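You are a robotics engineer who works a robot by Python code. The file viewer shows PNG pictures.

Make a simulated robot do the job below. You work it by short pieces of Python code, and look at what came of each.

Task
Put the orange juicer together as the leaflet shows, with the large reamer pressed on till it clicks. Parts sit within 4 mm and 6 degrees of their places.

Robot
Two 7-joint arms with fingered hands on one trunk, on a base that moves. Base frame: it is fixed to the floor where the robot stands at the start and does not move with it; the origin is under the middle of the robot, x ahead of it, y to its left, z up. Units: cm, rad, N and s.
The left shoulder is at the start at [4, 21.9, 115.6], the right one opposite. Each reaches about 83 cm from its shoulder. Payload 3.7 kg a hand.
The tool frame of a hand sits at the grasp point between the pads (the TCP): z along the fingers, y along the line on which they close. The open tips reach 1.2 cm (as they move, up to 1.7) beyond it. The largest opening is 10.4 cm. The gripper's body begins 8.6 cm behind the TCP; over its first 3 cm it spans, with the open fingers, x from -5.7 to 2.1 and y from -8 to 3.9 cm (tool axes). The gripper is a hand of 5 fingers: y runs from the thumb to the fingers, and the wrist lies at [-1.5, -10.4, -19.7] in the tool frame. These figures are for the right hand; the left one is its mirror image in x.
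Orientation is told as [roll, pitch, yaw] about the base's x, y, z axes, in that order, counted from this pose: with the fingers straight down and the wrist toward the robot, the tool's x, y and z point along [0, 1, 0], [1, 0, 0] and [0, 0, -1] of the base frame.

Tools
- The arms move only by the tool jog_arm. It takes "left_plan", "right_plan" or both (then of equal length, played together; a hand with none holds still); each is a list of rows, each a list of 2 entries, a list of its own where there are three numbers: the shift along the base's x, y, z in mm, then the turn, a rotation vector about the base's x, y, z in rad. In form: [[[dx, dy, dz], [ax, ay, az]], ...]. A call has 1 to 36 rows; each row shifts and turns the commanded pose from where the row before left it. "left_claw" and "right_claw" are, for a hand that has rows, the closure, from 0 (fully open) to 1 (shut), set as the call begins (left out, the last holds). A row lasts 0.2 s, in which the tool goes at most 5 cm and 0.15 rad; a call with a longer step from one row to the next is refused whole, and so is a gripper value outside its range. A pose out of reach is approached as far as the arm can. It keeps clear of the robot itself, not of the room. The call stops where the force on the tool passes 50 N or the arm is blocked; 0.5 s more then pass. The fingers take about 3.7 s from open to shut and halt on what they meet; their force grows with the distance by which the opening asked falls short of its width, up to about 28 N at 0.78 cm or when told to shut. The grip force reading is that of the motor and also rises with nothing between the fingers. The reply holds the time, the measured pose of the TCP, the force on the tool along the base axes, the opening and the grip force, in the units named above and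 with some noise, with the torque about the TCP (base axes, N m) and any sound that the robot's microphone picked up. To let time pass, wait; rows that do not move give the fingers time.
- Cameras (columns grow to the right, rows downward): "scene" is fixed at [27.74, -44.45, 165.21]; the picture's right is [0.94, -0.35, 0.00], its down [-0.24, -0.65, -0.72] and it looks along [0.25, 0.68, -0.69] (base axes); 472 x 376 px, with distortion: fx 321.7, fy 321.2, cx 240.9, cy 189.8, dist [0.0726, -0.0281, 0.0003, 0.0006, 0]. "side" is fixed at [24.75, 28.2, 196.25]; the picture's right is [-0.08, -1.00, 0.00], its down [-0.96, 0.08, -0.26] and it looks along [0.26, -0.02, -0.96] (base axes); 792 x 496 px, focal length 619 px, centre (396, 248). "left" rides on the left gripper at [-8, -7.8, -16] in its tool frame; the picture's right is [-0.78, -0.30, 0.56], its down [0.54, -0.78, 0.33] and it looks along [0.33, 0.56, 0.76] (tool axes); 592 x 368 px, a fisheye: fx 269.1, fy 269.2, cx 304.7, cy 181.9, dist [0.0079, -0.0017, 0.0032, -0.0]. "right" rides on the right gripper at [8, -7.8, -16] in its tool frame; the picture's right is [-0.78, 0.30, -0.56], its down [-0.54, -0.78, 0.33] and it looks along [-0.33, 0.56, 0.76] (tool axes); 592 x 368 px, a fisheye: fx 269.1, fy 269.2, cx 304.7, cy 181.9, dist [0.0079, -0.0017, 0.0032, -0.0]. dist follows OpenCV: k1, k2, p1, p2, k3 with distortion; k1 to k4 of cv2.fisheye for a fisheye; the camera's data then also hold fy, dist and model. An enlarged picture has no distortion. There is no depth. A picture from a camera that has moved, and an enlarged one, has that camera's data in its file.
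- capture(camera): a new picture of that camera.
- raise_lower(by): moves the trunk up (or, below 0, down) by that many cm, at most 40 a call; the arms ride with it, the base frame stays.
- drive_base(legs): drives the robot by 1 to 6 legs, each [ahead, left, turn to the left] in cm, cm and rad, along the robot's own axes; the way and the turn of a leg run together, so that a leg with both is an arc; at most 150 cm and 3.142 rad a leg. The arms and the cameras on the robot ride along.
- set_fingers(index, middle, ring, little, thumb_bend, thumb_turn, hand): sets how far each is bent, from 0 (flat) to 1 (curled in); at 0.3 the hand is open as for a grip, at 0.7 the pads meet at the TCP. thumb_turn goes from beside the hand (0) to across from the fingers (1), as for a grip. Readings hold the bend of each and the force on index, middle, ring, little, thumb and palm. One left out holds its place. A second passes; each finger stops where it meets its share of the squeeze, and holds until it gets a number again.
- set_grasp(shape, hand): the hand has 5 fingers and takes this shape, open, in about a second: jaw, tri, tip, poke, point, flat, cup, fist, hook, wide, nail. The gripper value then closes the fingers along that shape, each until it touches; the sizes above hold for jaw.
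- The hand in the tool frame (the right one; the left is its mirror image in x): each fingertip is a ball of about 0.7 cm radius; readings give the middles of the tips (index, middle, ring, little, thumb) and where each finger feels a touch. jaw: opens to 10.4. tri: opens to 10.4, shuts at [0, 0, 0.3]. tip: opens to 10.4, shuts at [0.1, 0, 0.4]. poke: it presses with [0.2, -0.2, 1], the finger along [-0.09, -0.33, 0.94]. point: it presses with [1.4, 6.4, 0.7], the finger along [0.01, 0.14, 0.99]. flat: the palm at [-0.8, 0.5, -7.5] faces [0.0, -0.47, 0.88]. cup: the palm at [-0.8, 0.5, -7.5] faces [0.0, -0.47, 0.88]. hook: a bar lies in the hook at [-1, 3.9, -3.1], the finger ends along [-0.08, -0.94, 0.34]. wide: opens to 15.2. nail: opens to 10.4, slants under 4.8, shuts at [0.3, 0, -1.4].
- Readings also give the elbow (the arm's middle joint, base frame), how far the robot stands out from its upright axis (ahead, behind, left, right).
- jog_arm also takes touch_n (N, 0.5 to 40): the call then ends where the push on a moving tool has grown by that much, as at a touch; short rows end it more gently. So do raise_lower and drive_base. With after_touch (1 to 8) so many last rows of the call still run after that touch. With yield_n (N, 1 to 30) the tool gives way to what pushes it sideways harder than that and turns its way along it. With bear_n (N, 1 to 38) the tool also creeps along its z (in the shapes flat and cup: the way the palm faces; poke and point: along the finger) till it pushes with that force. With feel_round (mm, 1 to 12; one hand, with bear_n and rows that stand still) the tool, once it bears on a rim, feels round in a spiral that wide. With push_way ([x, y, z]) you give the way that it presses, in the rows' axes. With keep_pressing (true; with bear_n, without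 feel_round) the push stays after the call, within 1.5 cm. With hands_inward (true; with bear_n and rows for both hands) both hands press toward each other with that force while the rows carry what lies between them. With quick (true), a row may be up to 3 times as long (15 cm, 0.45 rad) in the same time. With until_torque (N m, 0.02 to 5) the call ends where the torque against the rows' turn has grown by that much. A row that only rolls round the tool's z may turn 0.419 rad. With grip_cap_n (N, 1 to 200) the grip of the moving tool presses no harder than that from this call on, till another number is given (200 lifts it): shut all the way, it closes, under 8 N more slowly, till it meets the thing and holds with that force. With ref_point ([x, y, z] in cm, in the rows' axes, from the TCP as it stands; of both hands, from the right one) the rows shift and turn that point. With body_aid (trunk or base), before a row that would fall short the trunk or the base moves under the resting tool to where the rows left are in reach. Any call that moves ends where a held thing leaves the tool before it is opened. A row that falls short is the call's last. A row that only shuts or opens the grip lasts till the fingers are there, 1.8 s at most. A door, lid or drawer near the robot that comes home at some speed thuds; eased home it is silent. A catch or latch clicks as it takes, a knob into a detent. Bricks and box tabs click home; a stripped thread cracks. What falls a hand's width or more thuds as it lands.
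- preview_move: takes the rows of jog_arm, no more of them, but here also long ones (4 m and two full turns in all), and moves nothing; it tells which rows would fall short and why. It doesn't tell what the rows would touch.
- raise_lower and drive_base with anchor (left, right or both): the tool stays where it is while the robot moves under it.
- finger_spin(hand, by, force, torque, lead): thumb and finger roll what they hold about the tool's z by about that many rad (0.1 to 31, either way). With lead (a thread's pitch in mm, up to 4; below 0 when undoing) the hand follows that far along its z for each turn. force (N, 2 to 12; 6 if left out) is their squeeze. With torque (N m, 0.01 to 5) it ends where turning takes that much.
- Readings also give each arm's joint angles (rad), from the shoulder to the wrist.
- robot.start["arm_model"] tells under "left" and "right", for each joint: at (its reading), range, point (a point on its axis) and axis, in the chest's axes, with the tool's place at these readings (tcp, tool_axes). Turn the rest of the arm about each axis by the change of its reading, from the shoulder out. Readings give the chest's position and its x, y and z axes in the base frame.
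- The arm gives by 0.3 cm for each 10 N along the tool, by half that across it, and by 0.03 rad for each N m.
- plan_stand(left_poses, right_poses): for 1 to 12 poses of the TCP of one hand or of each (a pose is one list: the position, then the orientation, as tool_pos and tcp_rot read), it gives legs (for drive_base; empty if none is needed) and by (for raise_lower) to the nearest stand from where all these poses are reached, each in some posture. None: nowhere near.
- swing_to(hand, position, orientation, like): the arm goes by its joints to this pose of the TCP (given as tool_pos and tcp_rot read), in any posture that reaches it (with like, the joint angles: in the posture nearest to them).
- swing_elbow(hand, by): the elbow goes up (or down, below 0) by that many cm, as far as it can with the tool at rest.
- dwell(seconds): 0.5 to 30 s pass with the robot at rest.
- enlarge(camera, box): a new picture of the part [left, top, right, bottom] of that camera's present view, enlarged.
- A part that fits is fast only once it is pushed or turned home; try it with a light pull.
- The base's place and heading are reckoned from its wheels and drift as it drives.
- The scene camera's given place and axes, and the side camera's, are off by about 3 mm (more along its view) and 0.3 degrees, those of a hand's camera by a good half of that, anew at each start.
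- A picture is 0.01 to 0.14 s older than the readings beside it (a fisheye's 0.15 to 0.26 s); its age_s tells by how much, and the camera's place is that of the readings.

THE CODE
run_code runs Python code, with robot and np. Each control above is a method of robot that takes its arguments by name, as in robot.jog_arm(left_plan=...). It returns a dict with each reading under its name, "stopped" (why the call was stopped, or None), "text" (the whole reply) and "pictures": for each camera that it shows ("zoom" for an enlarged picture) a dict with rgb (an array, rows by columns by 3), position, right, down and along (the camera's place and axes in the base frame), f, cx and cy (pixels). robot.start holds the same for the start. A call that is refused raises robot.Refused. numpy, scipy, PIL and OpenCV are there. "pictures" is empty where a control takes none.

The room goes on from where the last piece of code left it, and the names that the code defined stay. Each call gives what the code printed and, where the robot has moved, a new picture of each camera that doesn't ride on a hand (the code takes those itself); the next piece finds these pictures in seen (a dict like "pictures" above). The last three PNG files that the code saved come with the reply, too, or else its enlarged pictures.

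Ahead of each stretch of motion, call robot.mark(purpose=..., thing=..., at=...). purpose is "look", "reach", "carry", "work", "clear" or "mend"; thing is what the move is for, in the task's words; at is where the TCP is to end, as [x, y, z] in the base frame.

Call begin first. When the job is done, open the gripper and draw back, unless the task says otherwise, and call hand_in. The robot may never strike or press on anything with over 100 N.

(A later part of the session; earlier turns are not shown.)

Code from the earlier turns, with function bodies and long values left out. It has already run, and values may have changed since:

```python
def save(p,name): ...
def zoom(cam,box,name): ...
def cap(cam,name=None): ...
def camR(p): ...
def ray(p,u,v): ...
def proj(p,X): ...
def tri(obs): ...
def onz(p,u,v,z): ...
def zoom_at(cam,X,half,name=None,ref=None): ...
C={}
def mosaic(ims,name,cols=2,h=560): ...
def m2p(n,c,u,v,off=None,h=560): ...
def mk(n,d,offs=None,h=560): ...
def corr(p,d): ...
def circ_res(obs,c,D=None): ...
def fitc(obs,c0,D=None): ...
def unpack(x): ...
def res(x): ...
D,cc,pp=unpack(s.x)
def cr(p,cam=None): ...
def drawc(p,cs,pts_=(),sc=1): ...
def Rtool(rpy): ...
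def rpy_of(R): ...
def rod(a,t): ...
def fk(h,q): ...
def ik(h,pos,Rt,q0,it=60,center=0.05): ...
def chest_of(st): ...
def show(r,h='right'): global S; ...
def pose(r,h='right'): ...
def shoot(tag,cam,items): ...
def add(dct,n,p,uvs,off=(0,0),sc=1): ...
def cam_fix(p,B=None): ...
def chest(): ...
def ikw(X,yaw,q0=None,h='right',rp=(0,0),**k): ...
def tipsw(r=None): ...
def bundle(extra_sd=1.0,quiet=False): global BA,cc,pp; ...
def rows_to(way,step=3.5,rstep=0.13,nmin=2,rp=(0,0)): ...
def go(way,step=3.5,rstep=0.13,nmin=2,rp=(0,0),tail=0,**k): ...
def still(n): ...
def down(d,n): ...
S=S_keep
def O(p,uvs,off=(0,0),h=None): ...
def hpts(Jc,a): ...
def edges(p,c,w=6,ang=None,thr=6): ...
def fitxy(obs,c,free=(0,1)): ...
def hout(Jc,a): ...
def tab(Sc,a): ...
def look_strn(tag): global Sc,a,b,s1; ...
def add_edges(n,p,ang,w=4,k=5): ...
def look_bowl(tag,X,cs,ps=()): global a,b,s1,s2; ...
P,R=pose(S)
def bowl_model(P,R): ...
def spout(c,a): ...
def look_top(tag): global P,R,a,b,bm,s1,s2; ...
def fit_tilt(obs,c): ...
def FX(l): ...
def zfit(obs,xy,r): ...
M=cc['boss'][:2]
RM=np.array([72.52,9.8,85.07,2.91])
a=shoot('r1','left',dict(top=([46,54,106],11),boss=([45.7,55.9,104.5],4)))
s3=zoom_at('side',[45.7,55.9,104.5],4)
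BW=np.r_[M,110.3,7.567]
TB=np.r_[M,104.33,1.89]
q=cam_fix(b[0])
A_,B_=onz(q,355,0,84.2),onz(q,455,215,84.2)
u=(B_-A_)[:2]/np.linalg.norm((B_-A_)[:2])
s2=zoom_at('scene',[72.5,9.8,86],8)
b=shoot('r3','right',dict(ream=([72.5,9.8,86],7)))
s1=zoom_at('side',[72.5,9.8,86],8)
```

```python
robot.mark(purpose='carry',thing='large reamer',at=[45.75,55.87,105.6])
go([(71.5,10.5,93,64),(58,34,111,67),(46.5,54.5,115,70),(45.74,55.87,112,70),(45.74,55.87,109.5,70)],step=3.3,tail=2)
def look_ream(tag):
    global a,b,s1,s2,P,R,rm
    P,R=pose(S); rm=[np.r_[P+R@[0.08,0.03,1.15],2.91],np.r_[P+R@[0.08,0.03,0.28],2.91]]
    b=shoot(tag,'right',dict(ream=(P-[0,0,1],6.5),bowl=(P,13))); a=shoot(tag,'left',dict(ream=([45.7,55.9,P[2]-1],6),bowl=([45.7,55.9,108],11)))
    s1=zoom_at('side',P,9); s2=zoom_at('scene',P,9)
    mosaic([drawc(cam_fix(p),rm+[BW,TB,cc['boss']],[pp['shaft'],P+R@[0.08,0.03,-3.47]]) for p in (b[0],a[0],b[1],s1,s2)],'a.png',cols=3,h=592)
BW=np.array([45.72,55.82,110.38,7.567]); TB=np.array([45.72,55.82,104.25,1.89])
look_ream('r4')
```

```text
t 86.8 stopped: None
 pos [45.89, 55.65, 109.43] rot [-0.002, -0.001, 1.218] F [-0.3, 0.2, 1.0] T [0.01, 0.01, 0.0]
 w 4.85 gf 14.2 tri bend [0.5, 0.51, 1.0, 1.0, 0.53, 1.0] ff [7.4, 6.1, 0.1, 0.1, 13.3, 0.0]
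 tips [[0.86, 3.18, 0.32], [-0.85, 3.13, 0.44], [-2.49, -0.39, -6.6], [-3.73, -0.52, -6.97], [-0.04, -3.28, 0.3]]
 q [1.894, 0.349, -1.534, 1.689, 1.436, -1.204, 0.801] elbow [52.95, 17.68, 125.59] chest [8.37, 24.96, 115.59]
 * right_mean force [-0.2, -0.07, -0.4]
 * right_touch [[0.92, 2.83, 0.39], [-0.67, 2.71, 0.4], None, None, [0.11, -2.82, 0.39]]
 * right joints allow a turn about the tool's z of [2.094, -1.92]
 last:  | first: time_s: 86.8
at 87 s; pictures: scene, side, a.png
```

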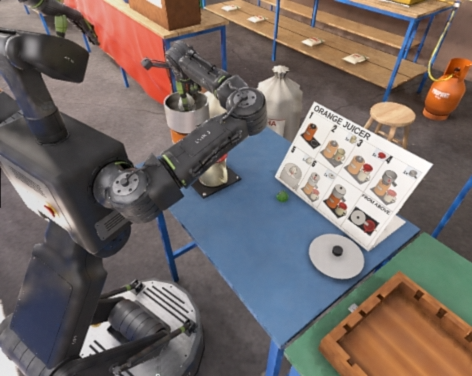

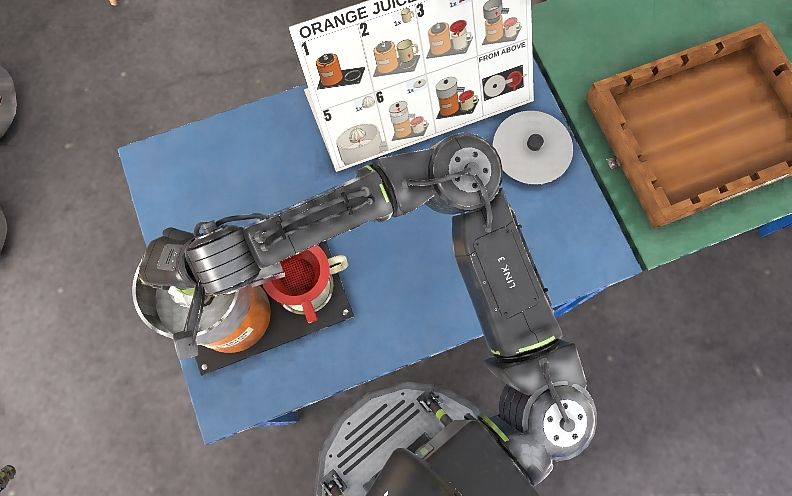

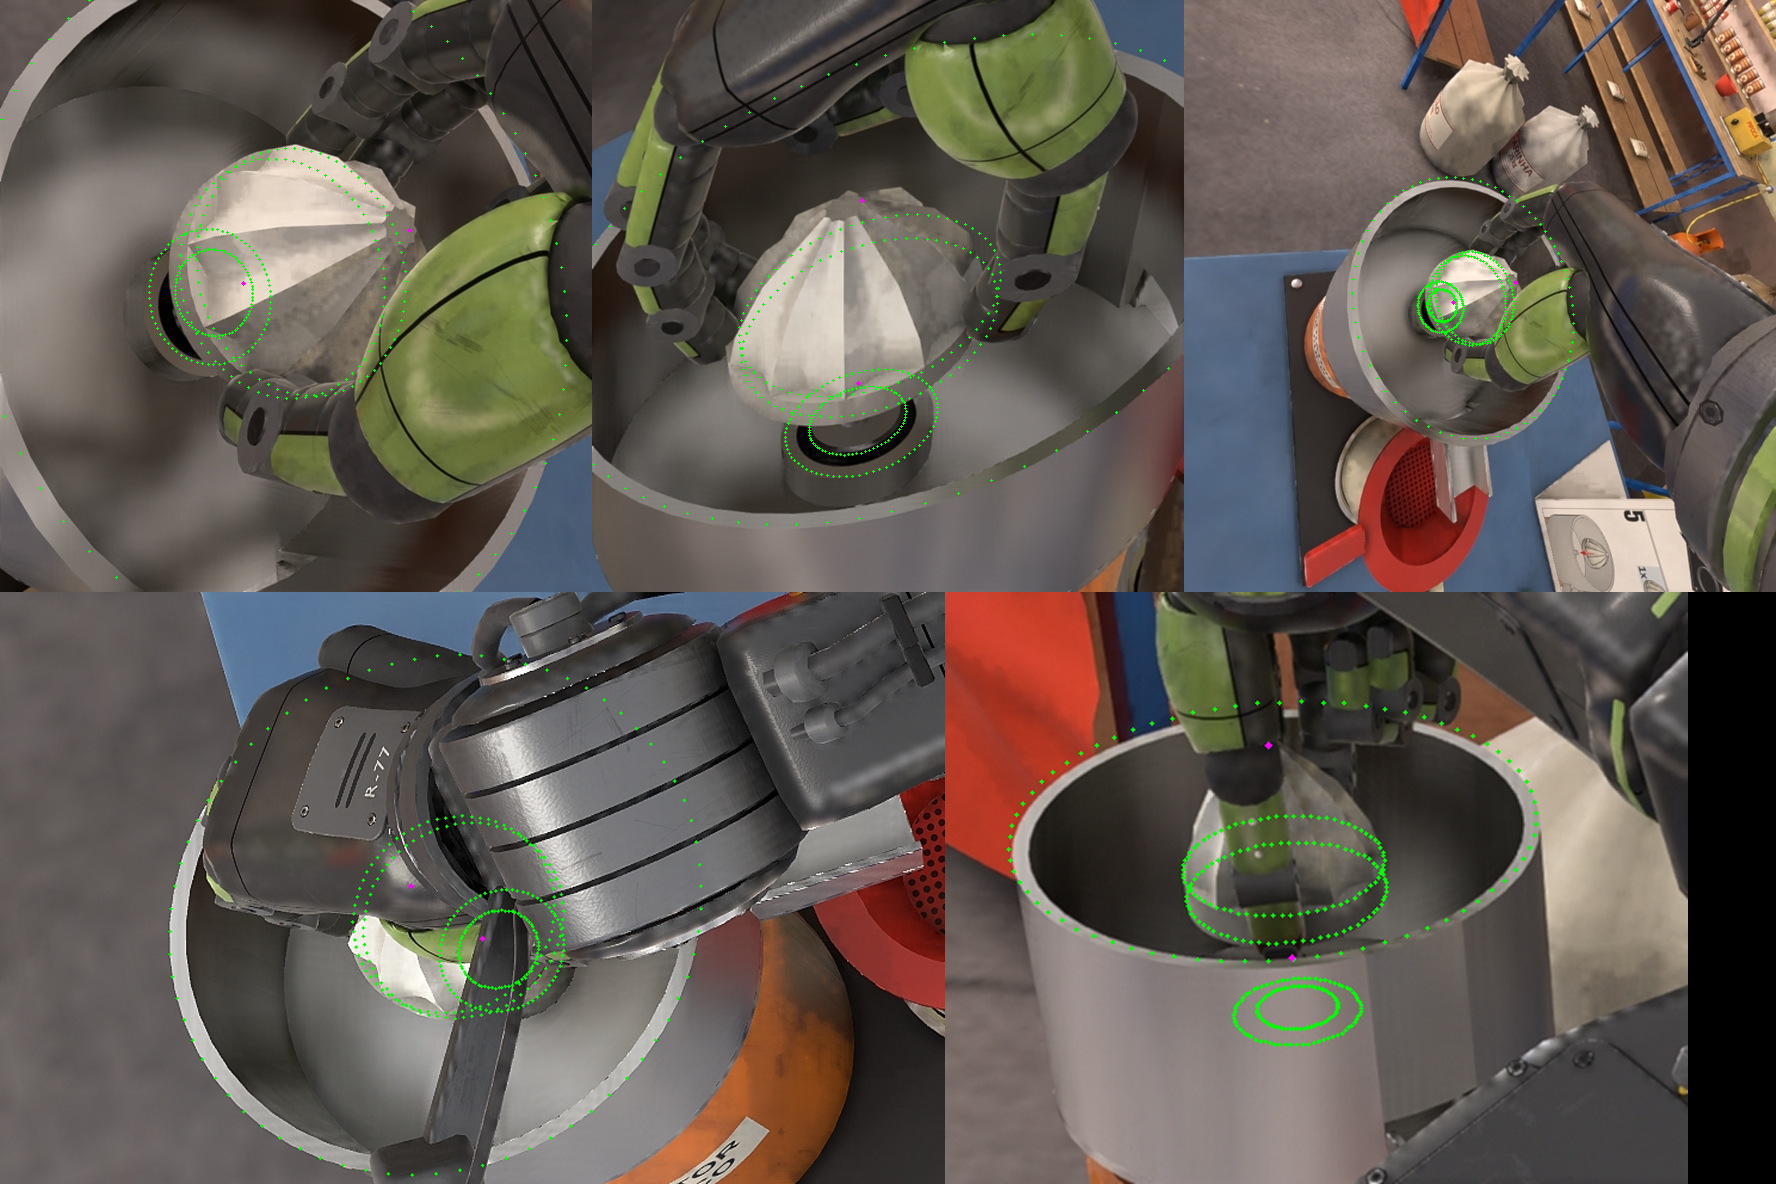

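```python
def meas_ream(verbose=True):
    out={};ims=[]
    for k,p,ang,ref,rang,pr,w in (('r',b[0],(120,225),TB,(130,260),b[0],5),('l',a[0],(95,230),TB,(100,260),a[0],12),('side',s1,(100,190),BW,(40,170),s1,8),('scene',s2,(165,235),BW,(150,380),s2,6)):
        e=edges(p,rm[0],w,ang,thr=2)
        if k=='scene': e+=edges(p,rm[0],w,(285,350),thr=2)
        c,md,n=fitxy(e,rm[0]); e=edges(p,c,3,ang,thr=2)+(edges(p,c,3,(285,350),thr=2) if k=='scene' else []); c,md,n=fitxy(e,c)
        e2=edges(pr,ref,4,rang,thr=1.5); c2,md2,n2=fitxy(e2,ref)
        o=cam_fix(p)['position']; slope=(o[:2]-c[:2])/(o[2]-c[2])
        out[k]=(c[:2]-c2[:2],slope); print(k,c[:2],round(md,3),n,'ref',c2[:2],round(md2,3),n2,'diff',c[:2]-c2[:2],slope)
        ims.append(drawc(cam_fix(p),[c,c2]))
    mosaic(ims,'b.png',h=592)
    return out
o=meas_ream(); print(rm[0])
print('tip',tri([(cam_fix(b[0]),401,225),(cam_fix(a[0]),844-592,207)]))
E_=edges(s3,cc['boss'],8,thr=2);print('boss side',fitxy(E_,cc['boss'],(0,1,3)),'tube side',fitxy(edges(s3,np.r_[TB[:3],1.5],8,thr=2),np.r_[TB[:3],1.5],(0,1,3)))
```

```text
r [45.971 55.954] 0.016 35 ref [45.755 55.898] 0.021 36 diff [0.216 0.056] [-0.609 -0.283]
l [45.635 56.029] 0.01 45 ref [45.692 55.905] 0.008 48 diff [-0.057  0.124] [-0.852 -0.008]
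side [45.765 55.784] 0.013 26 ref [45.71  55.819] 0.007 42 diff [ 0.054 -0.035] [-0.235 -0.317]
scene [45.718 55.468] 0.017 46 ref [45.827 55.869] 0.084 77 diff [-0.109 -0.401] [-0.324 -1.764]
[ 45.828  55.706 108.28    2.91 ]
tip (array([ 46.234,  56.058, 112.277]), array([0.094, 0.094]))
boss side (array([ 45.74 ,  55.878, 104.341,   1.162]), 0.014960292610305181, 90) tube side (array([ 45.739,  55.84 , 104.25 ,   1.489]), 0.0015292228196072122, 90)
at 87 s; pictures: b.png
```

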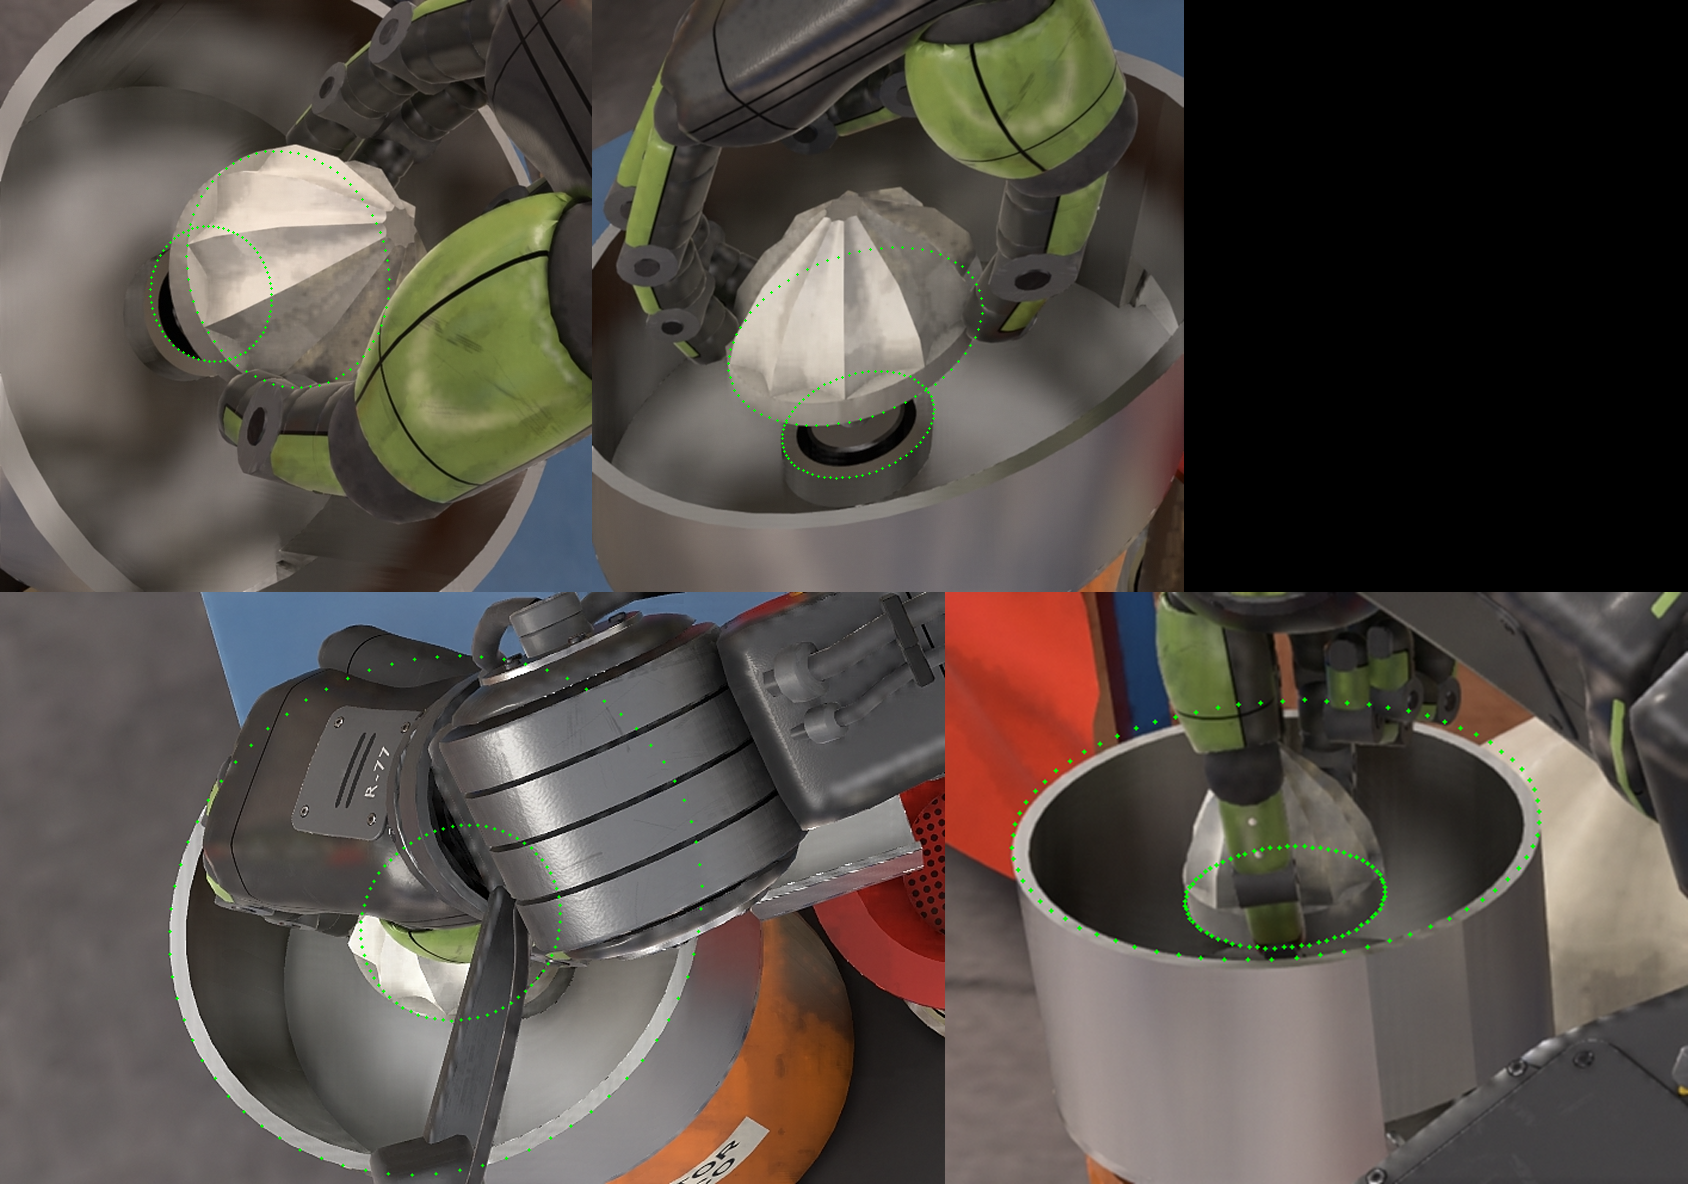

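```python
rows=[[[-0.6,-0.2,-5],[0,0,0]],[[-0.5,-0.2,-5],[0,0,0]]]+down(0.8,2)+down(2.4,10)
show(robot.jog_arm(right_plan=rows,touch_n=3))
look_ream('r5')
```

```text
t 90.0 stopped: stopped in row 13 (right hand): the force on the tool changed by as much as was asked; the commanded pose now lies on the row's line, as far along as the tool got
 pos [45.76, 55.8, 105.83] rot [-0.002, -0.003, 1.218] F [2.6, 2.2, -0.7] T [0.04, -0.01, 0.01]
 w 4.85 gf 13.7 tri bend [0.5, 0.51, 1.0, 1.0, 0.53, 1.0] ff [8.4, 7.2, 0.0, 0.0, 12.8, 0.0]
 tips [[0.89, 3.28, 0.33], [-0.85, 3.13, 0.44], [-2.49, -0.39, -6.6], [-3.73, -0.52, -6.97], [0.09, -3.15, 0.23]]
 q [1.85, 0.36, -1.587, 1.738, 1.367, -1.152, 0.855] elbow [53.25, 17.61, 124.13] chest [8.4, 24.97, 115.62]
 * right_touch [[0.93, 2.85, 0.43], [-0.69, 2.7, 0.31], None, None, [0.13, -2.76, 0.3]]
 * right joints allow a turn about the tool's z of [2.094, -2.094]
 * heard snap
 * stopped in row 13 (right hand) the force on the tool changed by as much as was asked; the commanded pose now lies on the row's line, as far along as the tool got
 last: stopped in row 13 (right hand): the force on the tool changed by as much as was asked; the commanded pose now lies on the row's line, as far along as the tool got | first: time_s: 90.0
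at 90 s; pictures: scene, side, a.png
```

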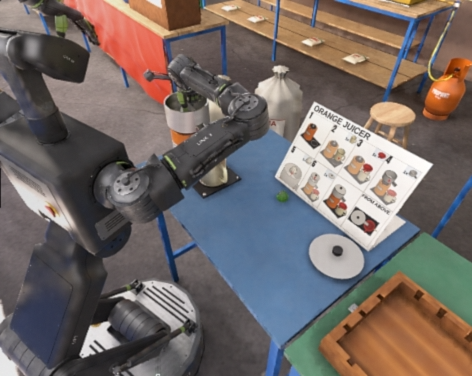

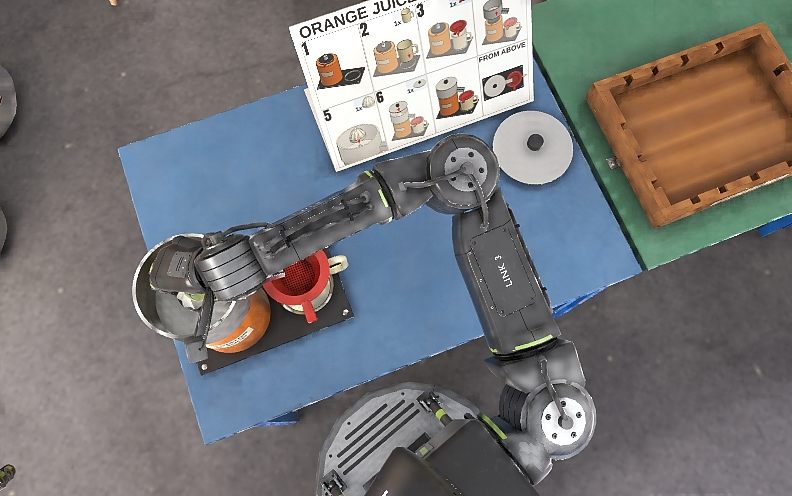

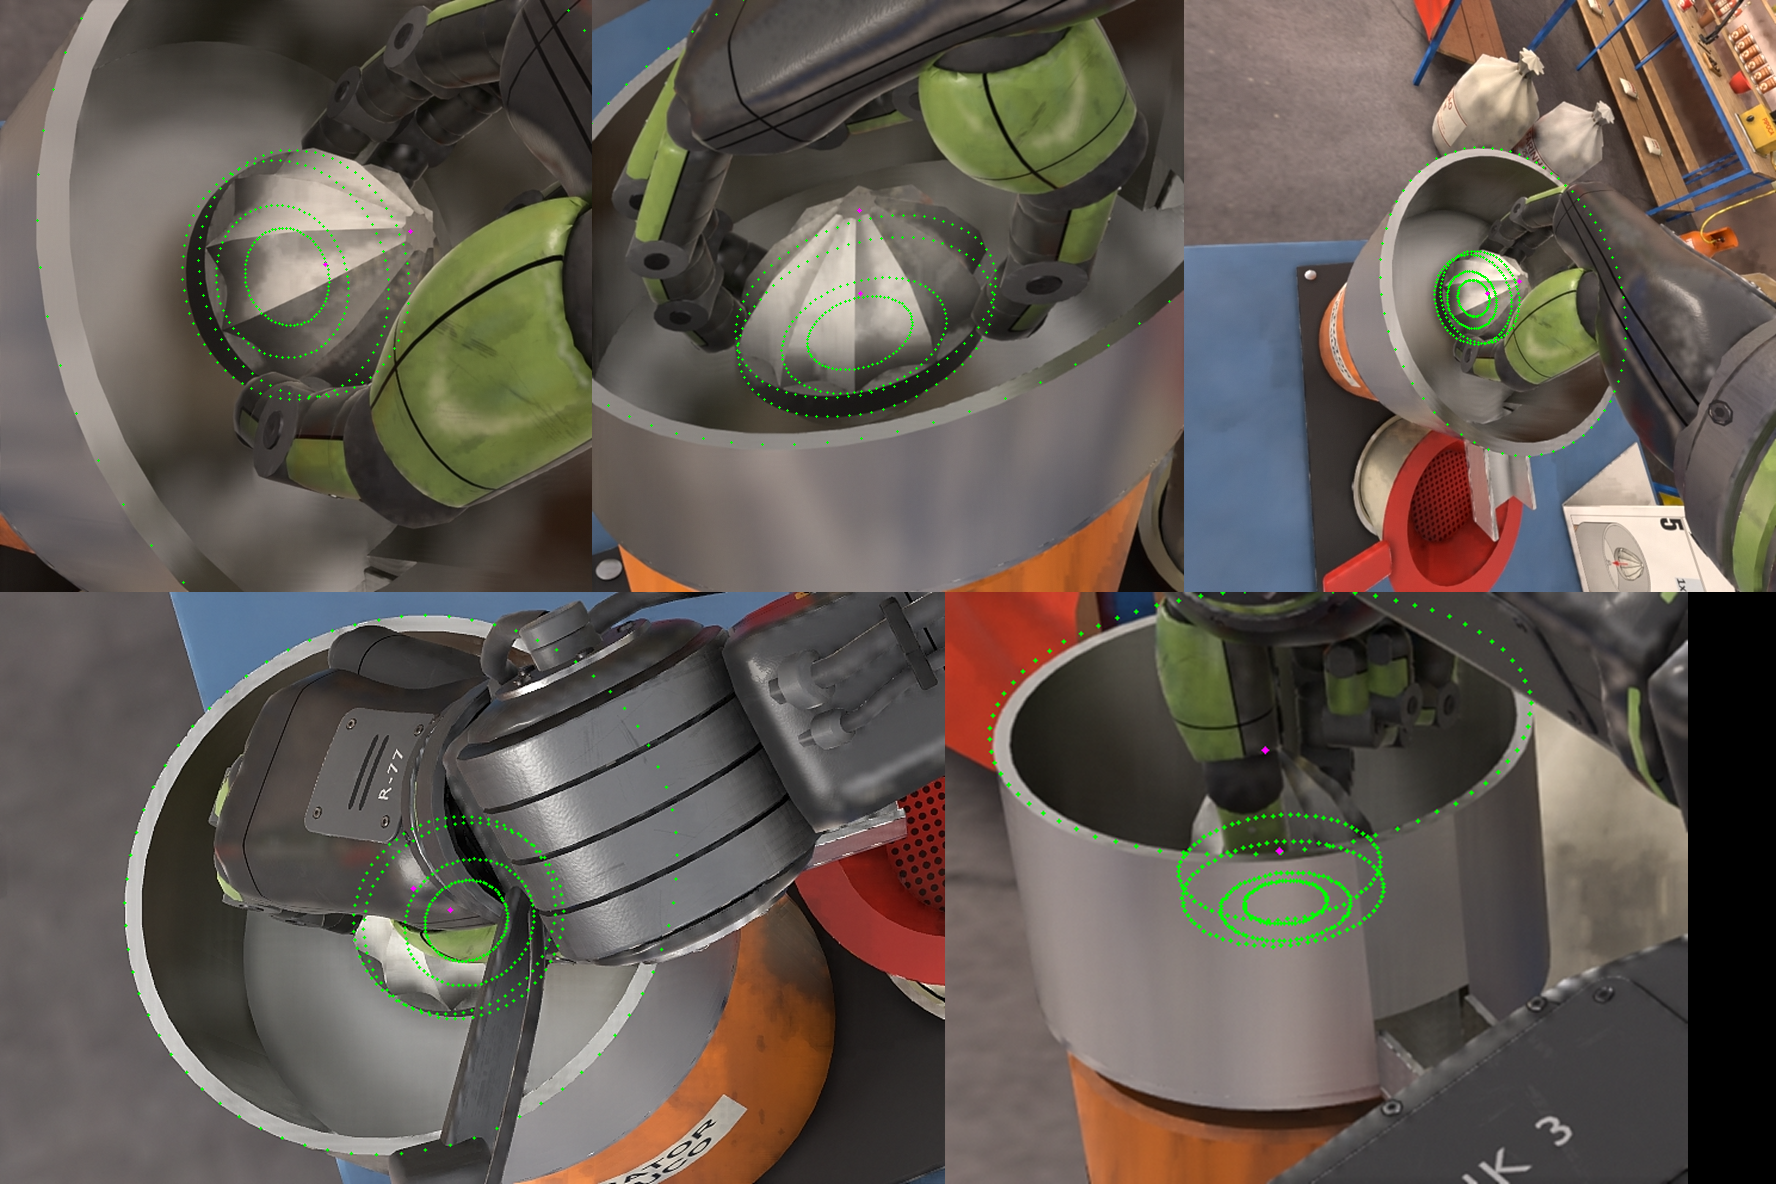

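```python
robot.mark(purpose='work',thing='large reamer',at=[45.78,55.83,105.7])
show(robot.jog_arm(right_plan=[[[0.3,0.3,0],[0,0,0]]]+still(7),bear_n=12))
show(robot.jog_arm(right_plan=down(-0.9,9),touch_n=3.5))
look_ream('r6')
```

```text
t 91.8 stopped: None
 pos [45.78, 55.81, 105.69] rot [-0.001, -0.006, 1.218] F [1.2, 0.3, 11.9] T [0.01, -0.02, 0.01]
 w 4.91 gf 13.8 tri bend [0.51, 0.51, 1.0, 1.0, 0.52, 1.0] ff [8.3, 7.4, 0.0, 0.0, 14.5, 0.0]
 tips [[0.87, 3.27, 0.43], [-0.91, 3.16, 0.42], [-2.49, -0.39, -6.6], [-3.73, -0.52, -6.97], [-0.05, -3.27, 0.29]]
 q [1.843, 0.356, -1.587, 1.733, 1.36, -1.148, 0.853] elbow [53.13, 17.64, 123.37] chest [8.14, 24.78, 115.6]
 * right_mean force [2.08, 0.62, 11.43]
 * right_touch [[0.79, 2.82, 0.4], [-0.64, 2.62, 0.45], None, None, [0.01, -2.75, 0.34]]
 * right joints allow a turn about the tool's z of [2.269, -2.094]
 last:  | first: time_s: 91.8
t 92.7 stopped: stopped in row 2 (right hand): the force on the tool changed by as much as was asked; the commanded pose now lies on the row's line, as far along as the tool got
 pos [45.88, 55.78, 105.76] rot [0.0, -0.003, 1.22] F [2.6, 1.2, 2.7] T [-0.03, 0.01, -0.01]
 w 4.89 gf 13.6 tri bend [0.51, 0.51, 1.0, 1.0, 0.53, 1.0] ff [8.0, 6.9, 0.0, 0.0, 12.8, 0.1]
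 tips [[0.87, 3.27, 0.43], [-0.91, 3.16, 0.42], [-2.49, -0.39, -6.6], [-3.73, -0.52, -6.97], [-0.05, -3.27, 0.29]]
 q [1.843, 0.358, -1.581, 1.733, 1.365, -1.154, 0.848] elbow [53.13, 17.64, 123.37] chest [8.31, 24.85, 115.54]
 * right_touch [[0.82, 2.79, 0.46], [-0.63, 2.68, 0.43], None, None, [0.07, -2.73, 0.32]]
 * right joints allow a turn about the tool's z of [2.094, -2.094]
 * stopped in row 2 (right hand) the force on the tool changed by as much as was asked; the commanded pose now lies on the row's line, as far along as the tool got
 last: stopped in row 2 (right hand): the force on the tool changed by as much as was asked; the commanded pose now lies on the row's line, as far along as the tool got | first: time_s: 92.7
at 93 s; pictures: scene, side, a.png
```

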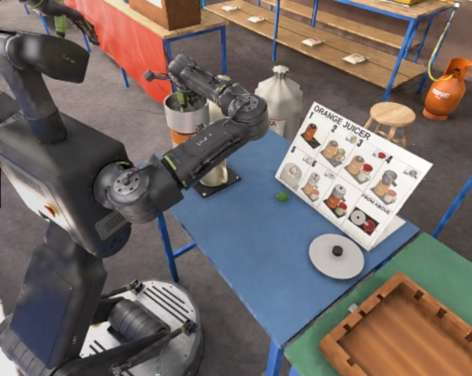

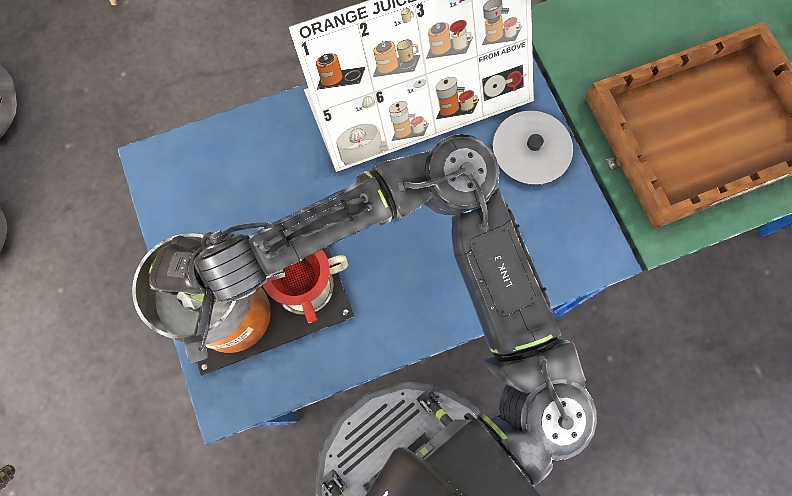

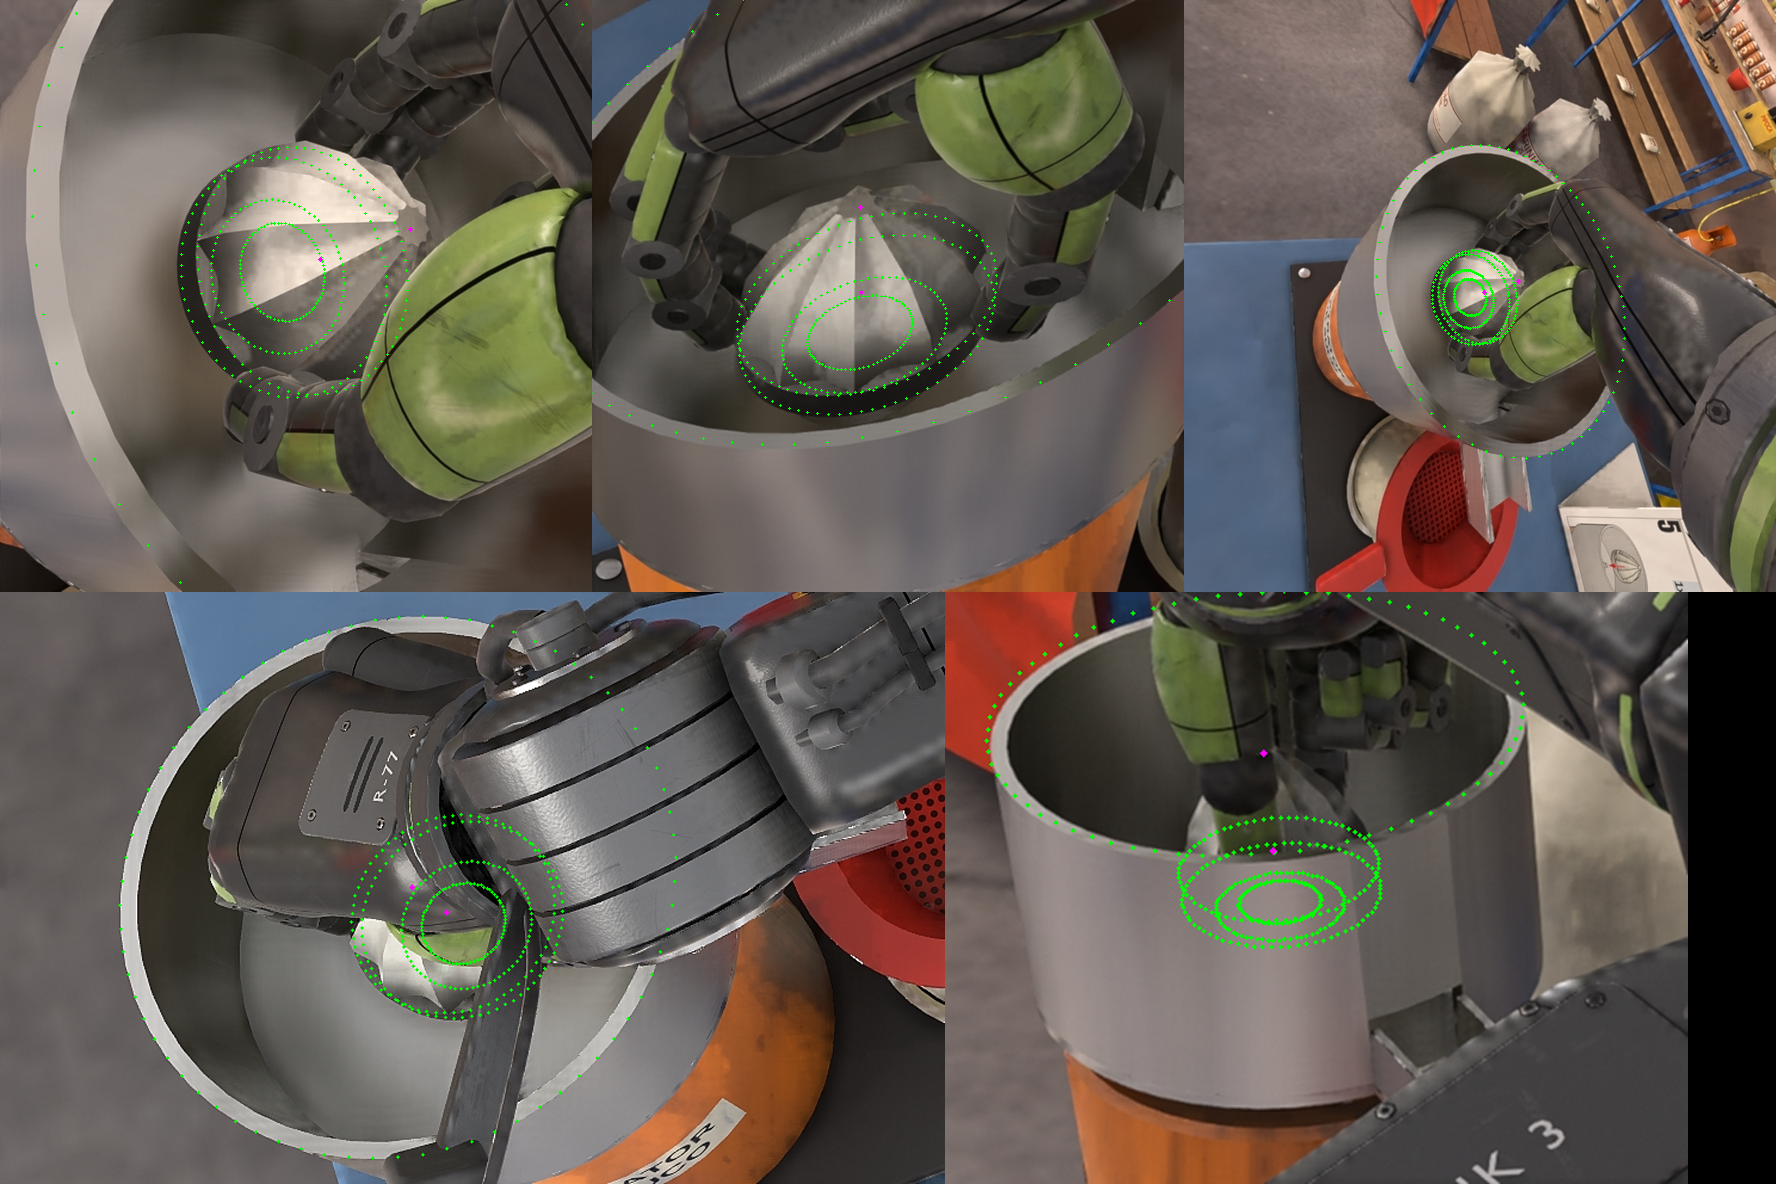

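```python
show(robot.jog_arm(right_plan=down(-0.22,3)+still(3)))
```

```text
t 93.9 stopped: None
 pos [45.88, 55.76, 105.79] rot [-0.001, 0.002, 1.223] F [1.6, 1.7, -1.0] T [0.0, -0.03, 0.0]
 w 4.89 gf 14.2 tri bend [0.51, 0.51, 1.0, 1.0, 0.53, 1.0] ff [8.4, 7.0, 0.1, 0.0, 12.6, 0.0]
 tips [[0.87, 3.27, 0.43], [-0.91, 3.16, 0.42], [-2.49, -0.39, -6.6], [-3.73, -0.52, -6.97], [-0.05, -3.27, 0.29]]
 q [1.845, 0.358, -1.58, 1.733, 1.368, -1.157, 0.845] elbow [53.43, 17.62, 124.0] chest [8.34, 24.9, 115.54]
 * right_mean force [2.11, 1.65, -0.98]
 * right_touch [[0.78, 2.8, 0.49], [-0.76, 2.77, 0.39], None, None, [0.08, -2.79, 0.28]]
 * right joints allow a turn about the tool's z of [2.094, -2.094]
 last:  | first: time_s: 93.9
at 94 s; pictures: scene, side
```

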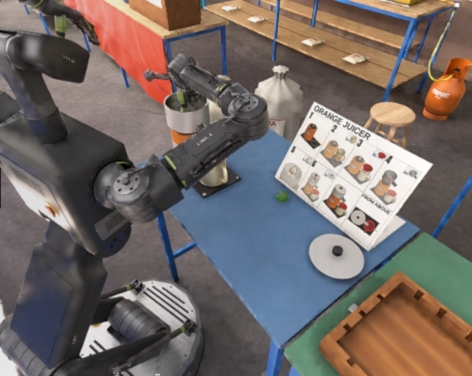

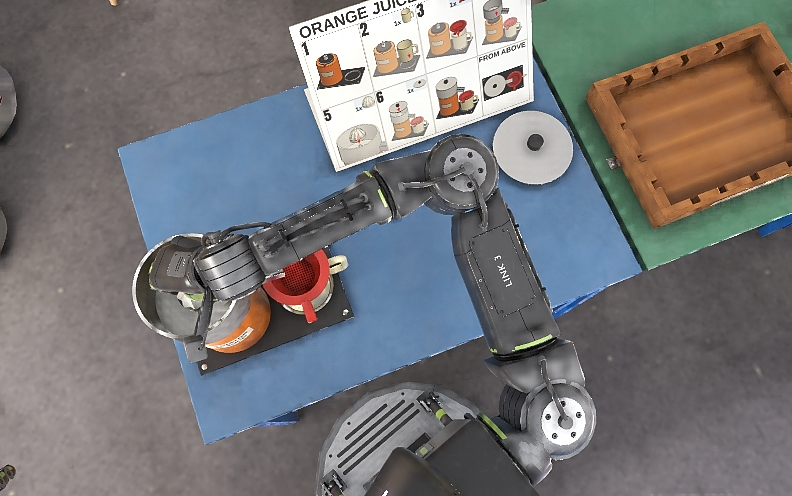

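```python
show(robot.jog_arm(right_plan=[[[0.25,0.2,0.8],[0,0,0]]]*2+still(3)))
```

```text
t 95.0 stopped: None
 pos [45.75, 55.72, 105.82] rot [-0.001, 0.002, 1.223] F [2.1, 2.8, -4.4] T [0.02, -0.03, 0.02]
 w 4.85 gf 13.7 tri bend [0.5, 0.51, 1.0, 1.0, 0.53, 1.0] ff [8.3, 6.8, 0.0, 0.0, 12.3, 0.0]
 tips [[0.87, 3.27, 0.43], [-0.91, 3.16, 0.42], [-2.49, -0.39, -6.6], [-3.73, -0.52, -6.97], [-0.05, -3.27, 0.29]]
 q [1.847, 0.358, -1.578, 1.733, 1.372, -1.159, 0.843] elbow [53.43, 17.62, 124.0] chest [8.48, 24.95, 115.52]
 * right_mean force [1.67, 1.89, -3.97]
 * right_touch [[0.8, 2.78, 0.41], [-0.74, 2.85, 0.38], None, None, [0.03, -2.81, 0.29]]
 * right joints allow a turn about the tool's z of [2.094, -2.094]
 last:  | first: time_s: 95.0
at 95 s; pictures: scene, side
```

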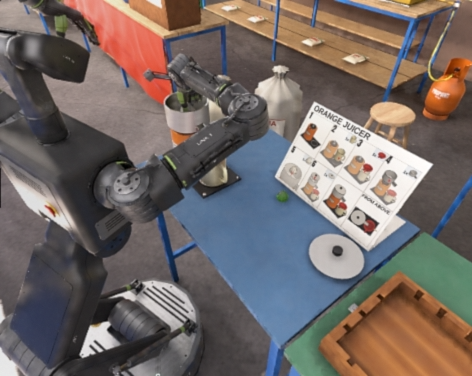

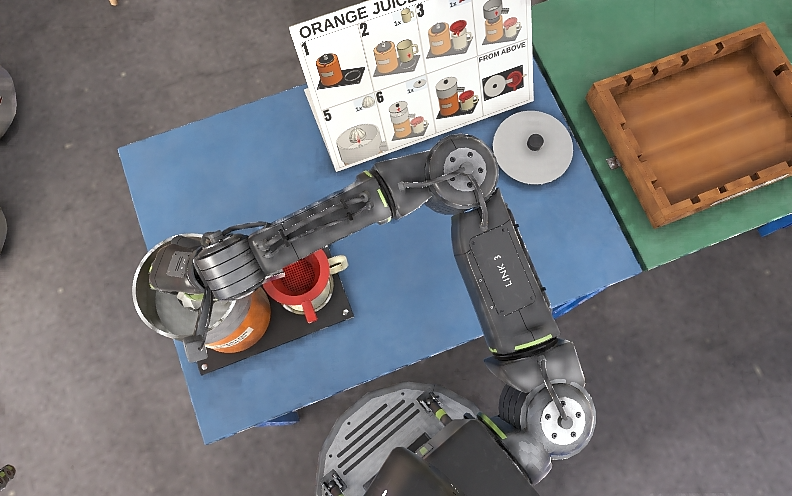

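```python
robot.mark(purpose='clear',thing='large reamer',at=[45.75,55.8,114])
show(robot.jog_arm(right_plan=[[[0.4,0.4,-1.5],[0,0,0]]]+still(5),right_claw=0.29))
robot.mark(purpose='reach',thing='lid',at=[73.36,-3.2,87.1])
go([(45.75,55.8,114,70),(56,34,115,66),(71.5,2,101,58),(73.36,-3.2,92,56)],step=4,tail=1)
b=shoot('l1','right',dict(lid=([73.4,-3.2,86],9),knob=([73.4,-3.2,87],4))); a=shoot('l1','left',dict(top=([45.7,55.9,107],7)))
s1=zoom_at('side',[45.7,55.9,107],9); s2=zoom_at('scene',[45.7,55.9,107],9)
KN=cc['knob']; LD=cc['lid']; RS=np.r_[M,104.4,2.91]
mosaic([drawc(cam_fix(p),[KN,KN-[0,0,1.2,0],LD,BW,RS,RS+[0,0,.87,0]],[np.r_[M,109.02]]) for p in (b[0],b[1],a[0],s1,s2)],'a.png',cols=3,h=592)
```

```text
t 96.7 stopped: None
 pos [45.81, 55.83, 105.91] rot [-0.001, 0.0, 1.221] F [-0.2, -0.4, 0.3] T [0.01, 0.01, 0.05]
 w 7.52 gf 0.1 tri bend [0.41, 0.41, 0.96, 0.96, 0.41, 0.99] ff [0.0, 0.1, 0.1, 0.1, 0.0, 0.0]
 tips [[0.83, 4.44, 0.38], [-1.0, 4.45, 0.46], [-2.47, -0.69, -5.61], [-3.63, -0.9, -6.22], [0.0, -4.53, 0.36]]
 q [1.845, 0.354, -1.578, 1.728, 1.372, -1.157, 0.843] elbow [52.98, 17.79, 123.9] chest [8.26, 24.87, 115.59]
 * right_mean force [-0.09, 0.18, -0.15]
 * right joints allow a turn about the tool's z of [2.094, -2.094]
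 last:  | first: time_s: 96.7
t 102.2 stopped: None
 pos [73.19, -3.1, 92.01] rot [0.005, 0.002, 0.978] F [-0.9, 0.0, 0.1] T [0.01, -0.04, 0.0]
 w 7.52 gf 0.0 tri bend [0.42, 0.41, 0.95, 0.96, 0.41, 0.99] ff [0.0, 0.0, 0.0, 0.0, 0.0, 0.0]
 tips [[0.83, 4.44, 0.38], [-1.0, 4.45, 0.46], [-2.45, -0.73, -5.48], [-3.63, -0.9, -6.22], [0.0, -4.53, 0.36]]
 q [1.642, 1.688, -1.752, 1.365, 2.07, -1.0, -0.874] elbow [40.35, -18.42, 115.3] chest [8.3, 24.6, 115.57]
 * right joints allow a turn about the tool's z of [3.84, -1.396]
 last:  | first: time_s: 102.2
at 102 s; pictures: scene, side, a.png
```

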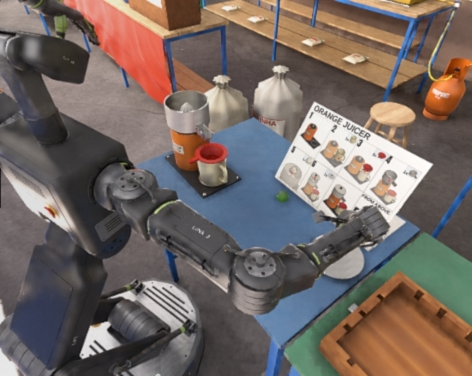

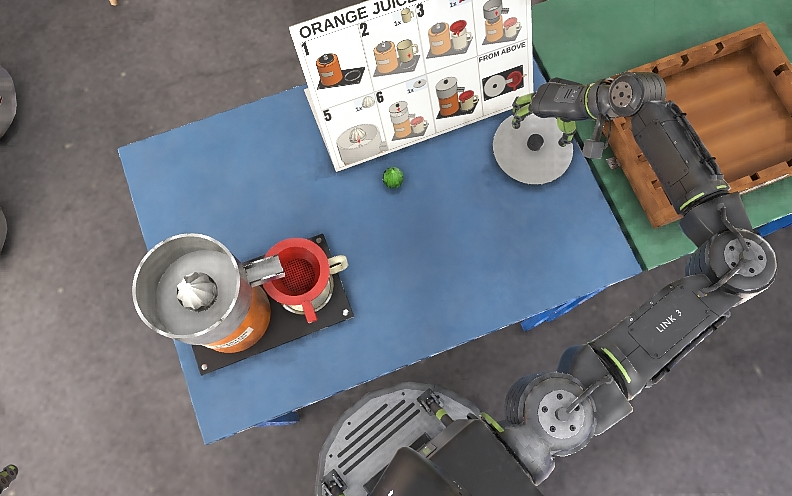

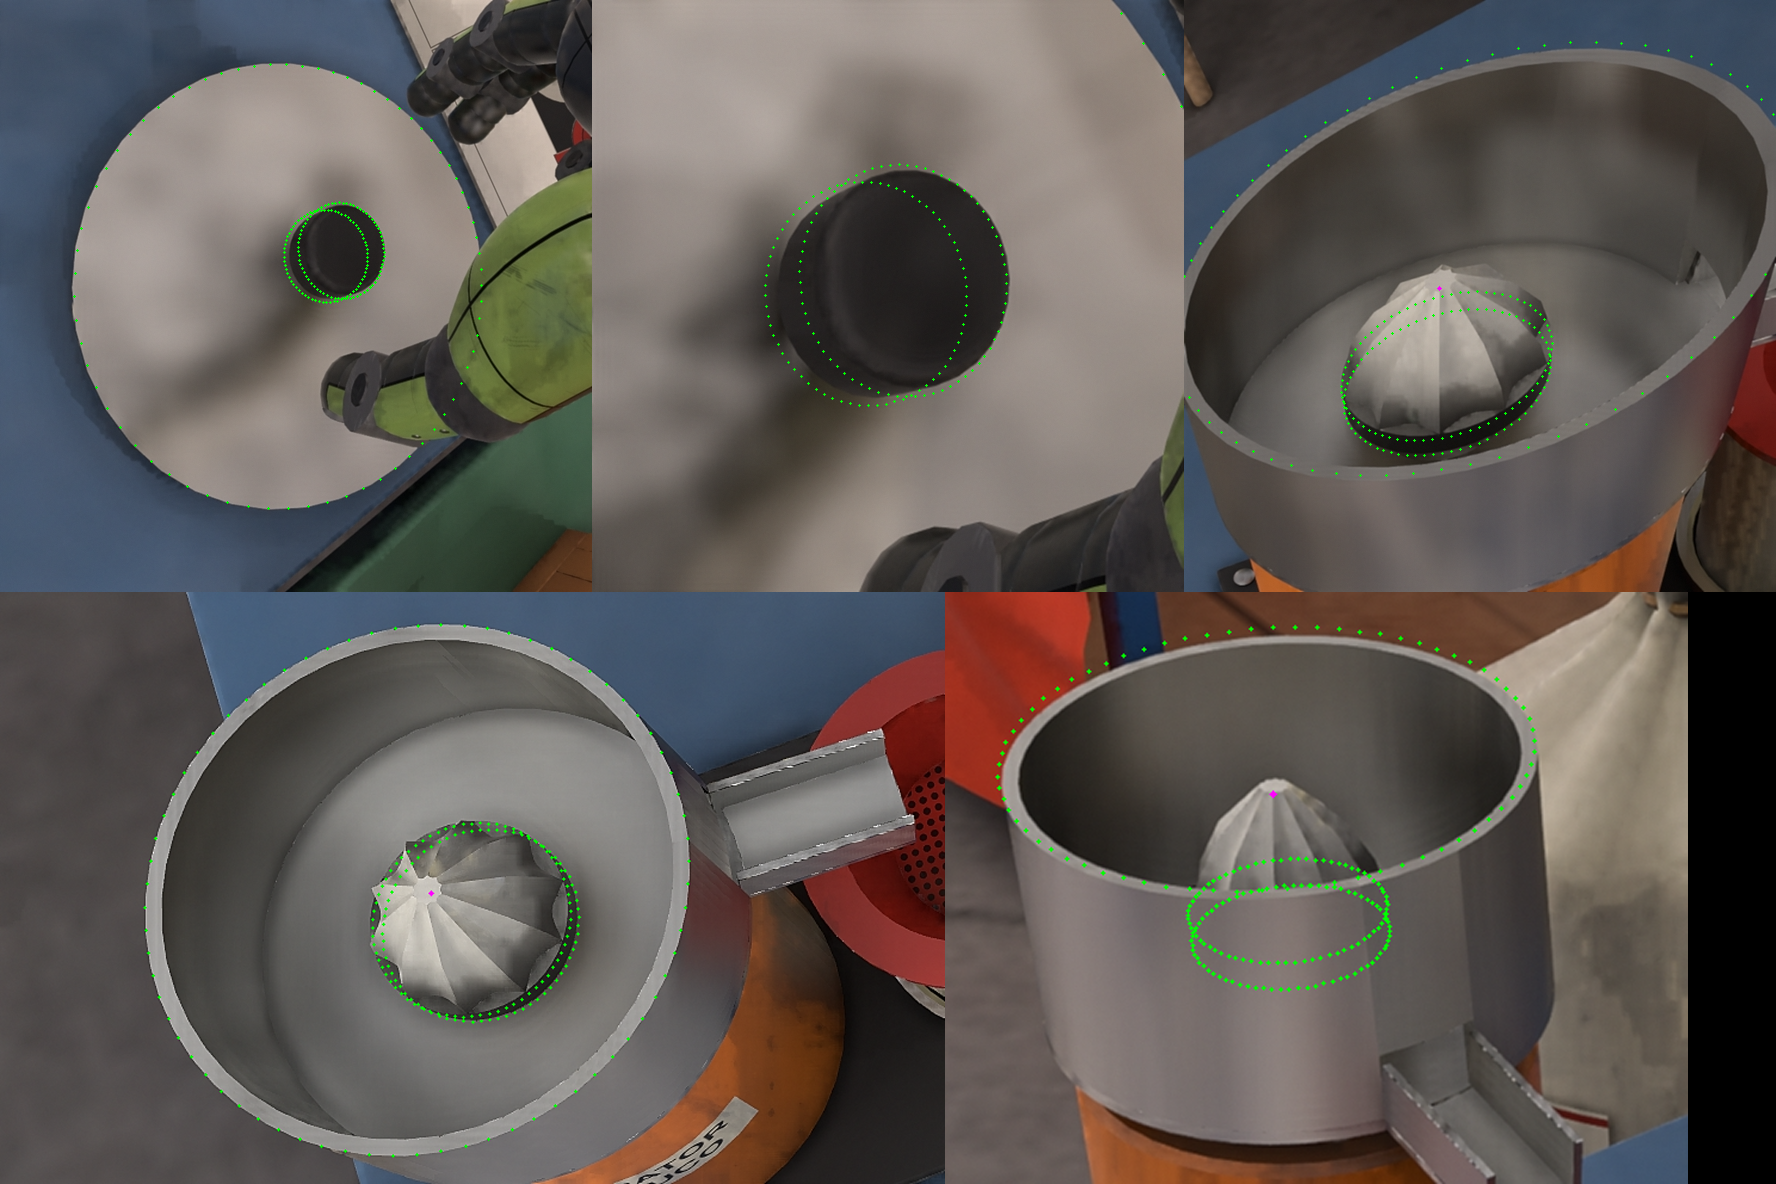

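```python
go([(73.33,-3.2,87.2,56)],step=1.3,right_claw=0.56)
b=shoot('l2','right',dict(knob=([73.4,-3.2,87],6)))
c,md,n=fitxy(edges(b[0],LD,14,(100,240)),LD); P,R=pose(S); print(c,md,n,(c[:3]-P)@R)
mosaic([drawc(cam_fix(b[0]),[KN,LD],tipsw())],'a.png',h=592)
assert np.hypot(*(c[:2]-LD[:2]))<0.3 and n>25
d=(LD[:2]-P[:2])*10*0.7
show(robot.jog_arm(right_plan=[[[float(d[0]),float(d[1]),0],[0,0,0]]]+still(6),right_claw=1.0,grip_cap_n=14))
b=shoot('l3','right',dict(lid=([73.4,-3.2,86],9),knob=([73.4,-3.2,87],4)))
mosaic([drawc(cam_fix(p),[KN,LD],tipsw()) for p in b],'b.png',h=592)
```

```text
t 103.6 stopped: None
 pos [73.49, -3.16, 87.09] rot [-0.003, -0.001, 0.981] F [0.3, 0.5, 0.0] T [-0.01, 0.02, 0.01]
 w 4.54 gf 0.0 tri bend [0.53, 0.52, 0.95, 0.96, 0.53, 1.0] ff [0.0, 0.1, 0.0, 0.0, 0.0, 0.1]
 tips [[0.94, 3.1, 0.45], [-0.83, 2.97, 0.37], [-2.45, -0.73, -5.48], [-3.64, -0.87, -6.26], [0.05, -3.1, 0.27]]
 q [1.567, 1.655, -1.861, 1.328, 2.197, -0.85, -1.0] elbow [41.27, -17.76, 115.33] chest [8.3, 24.6, 115.57]
 * right joints allow a turn about the tool's z of [4.014, -1.222]
 last:  | first: time_s: 103.6
[73.18  -3.318 85.23   7.764] 0.00461520417602479 5 [ 0.175 -0.305  1.859]
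Traceback (most recent call last):
  File "code65", line 6, in <module>
    assert np.hypot(*(c[:2]-LD[:2]))<0.3 and n>25
           ^^^^^^^^^^^^^^^^^^^^^^^^^^^^^^^^^^^^^^
AssertionError
at 104 s; pictures: scene, side, a.png
```

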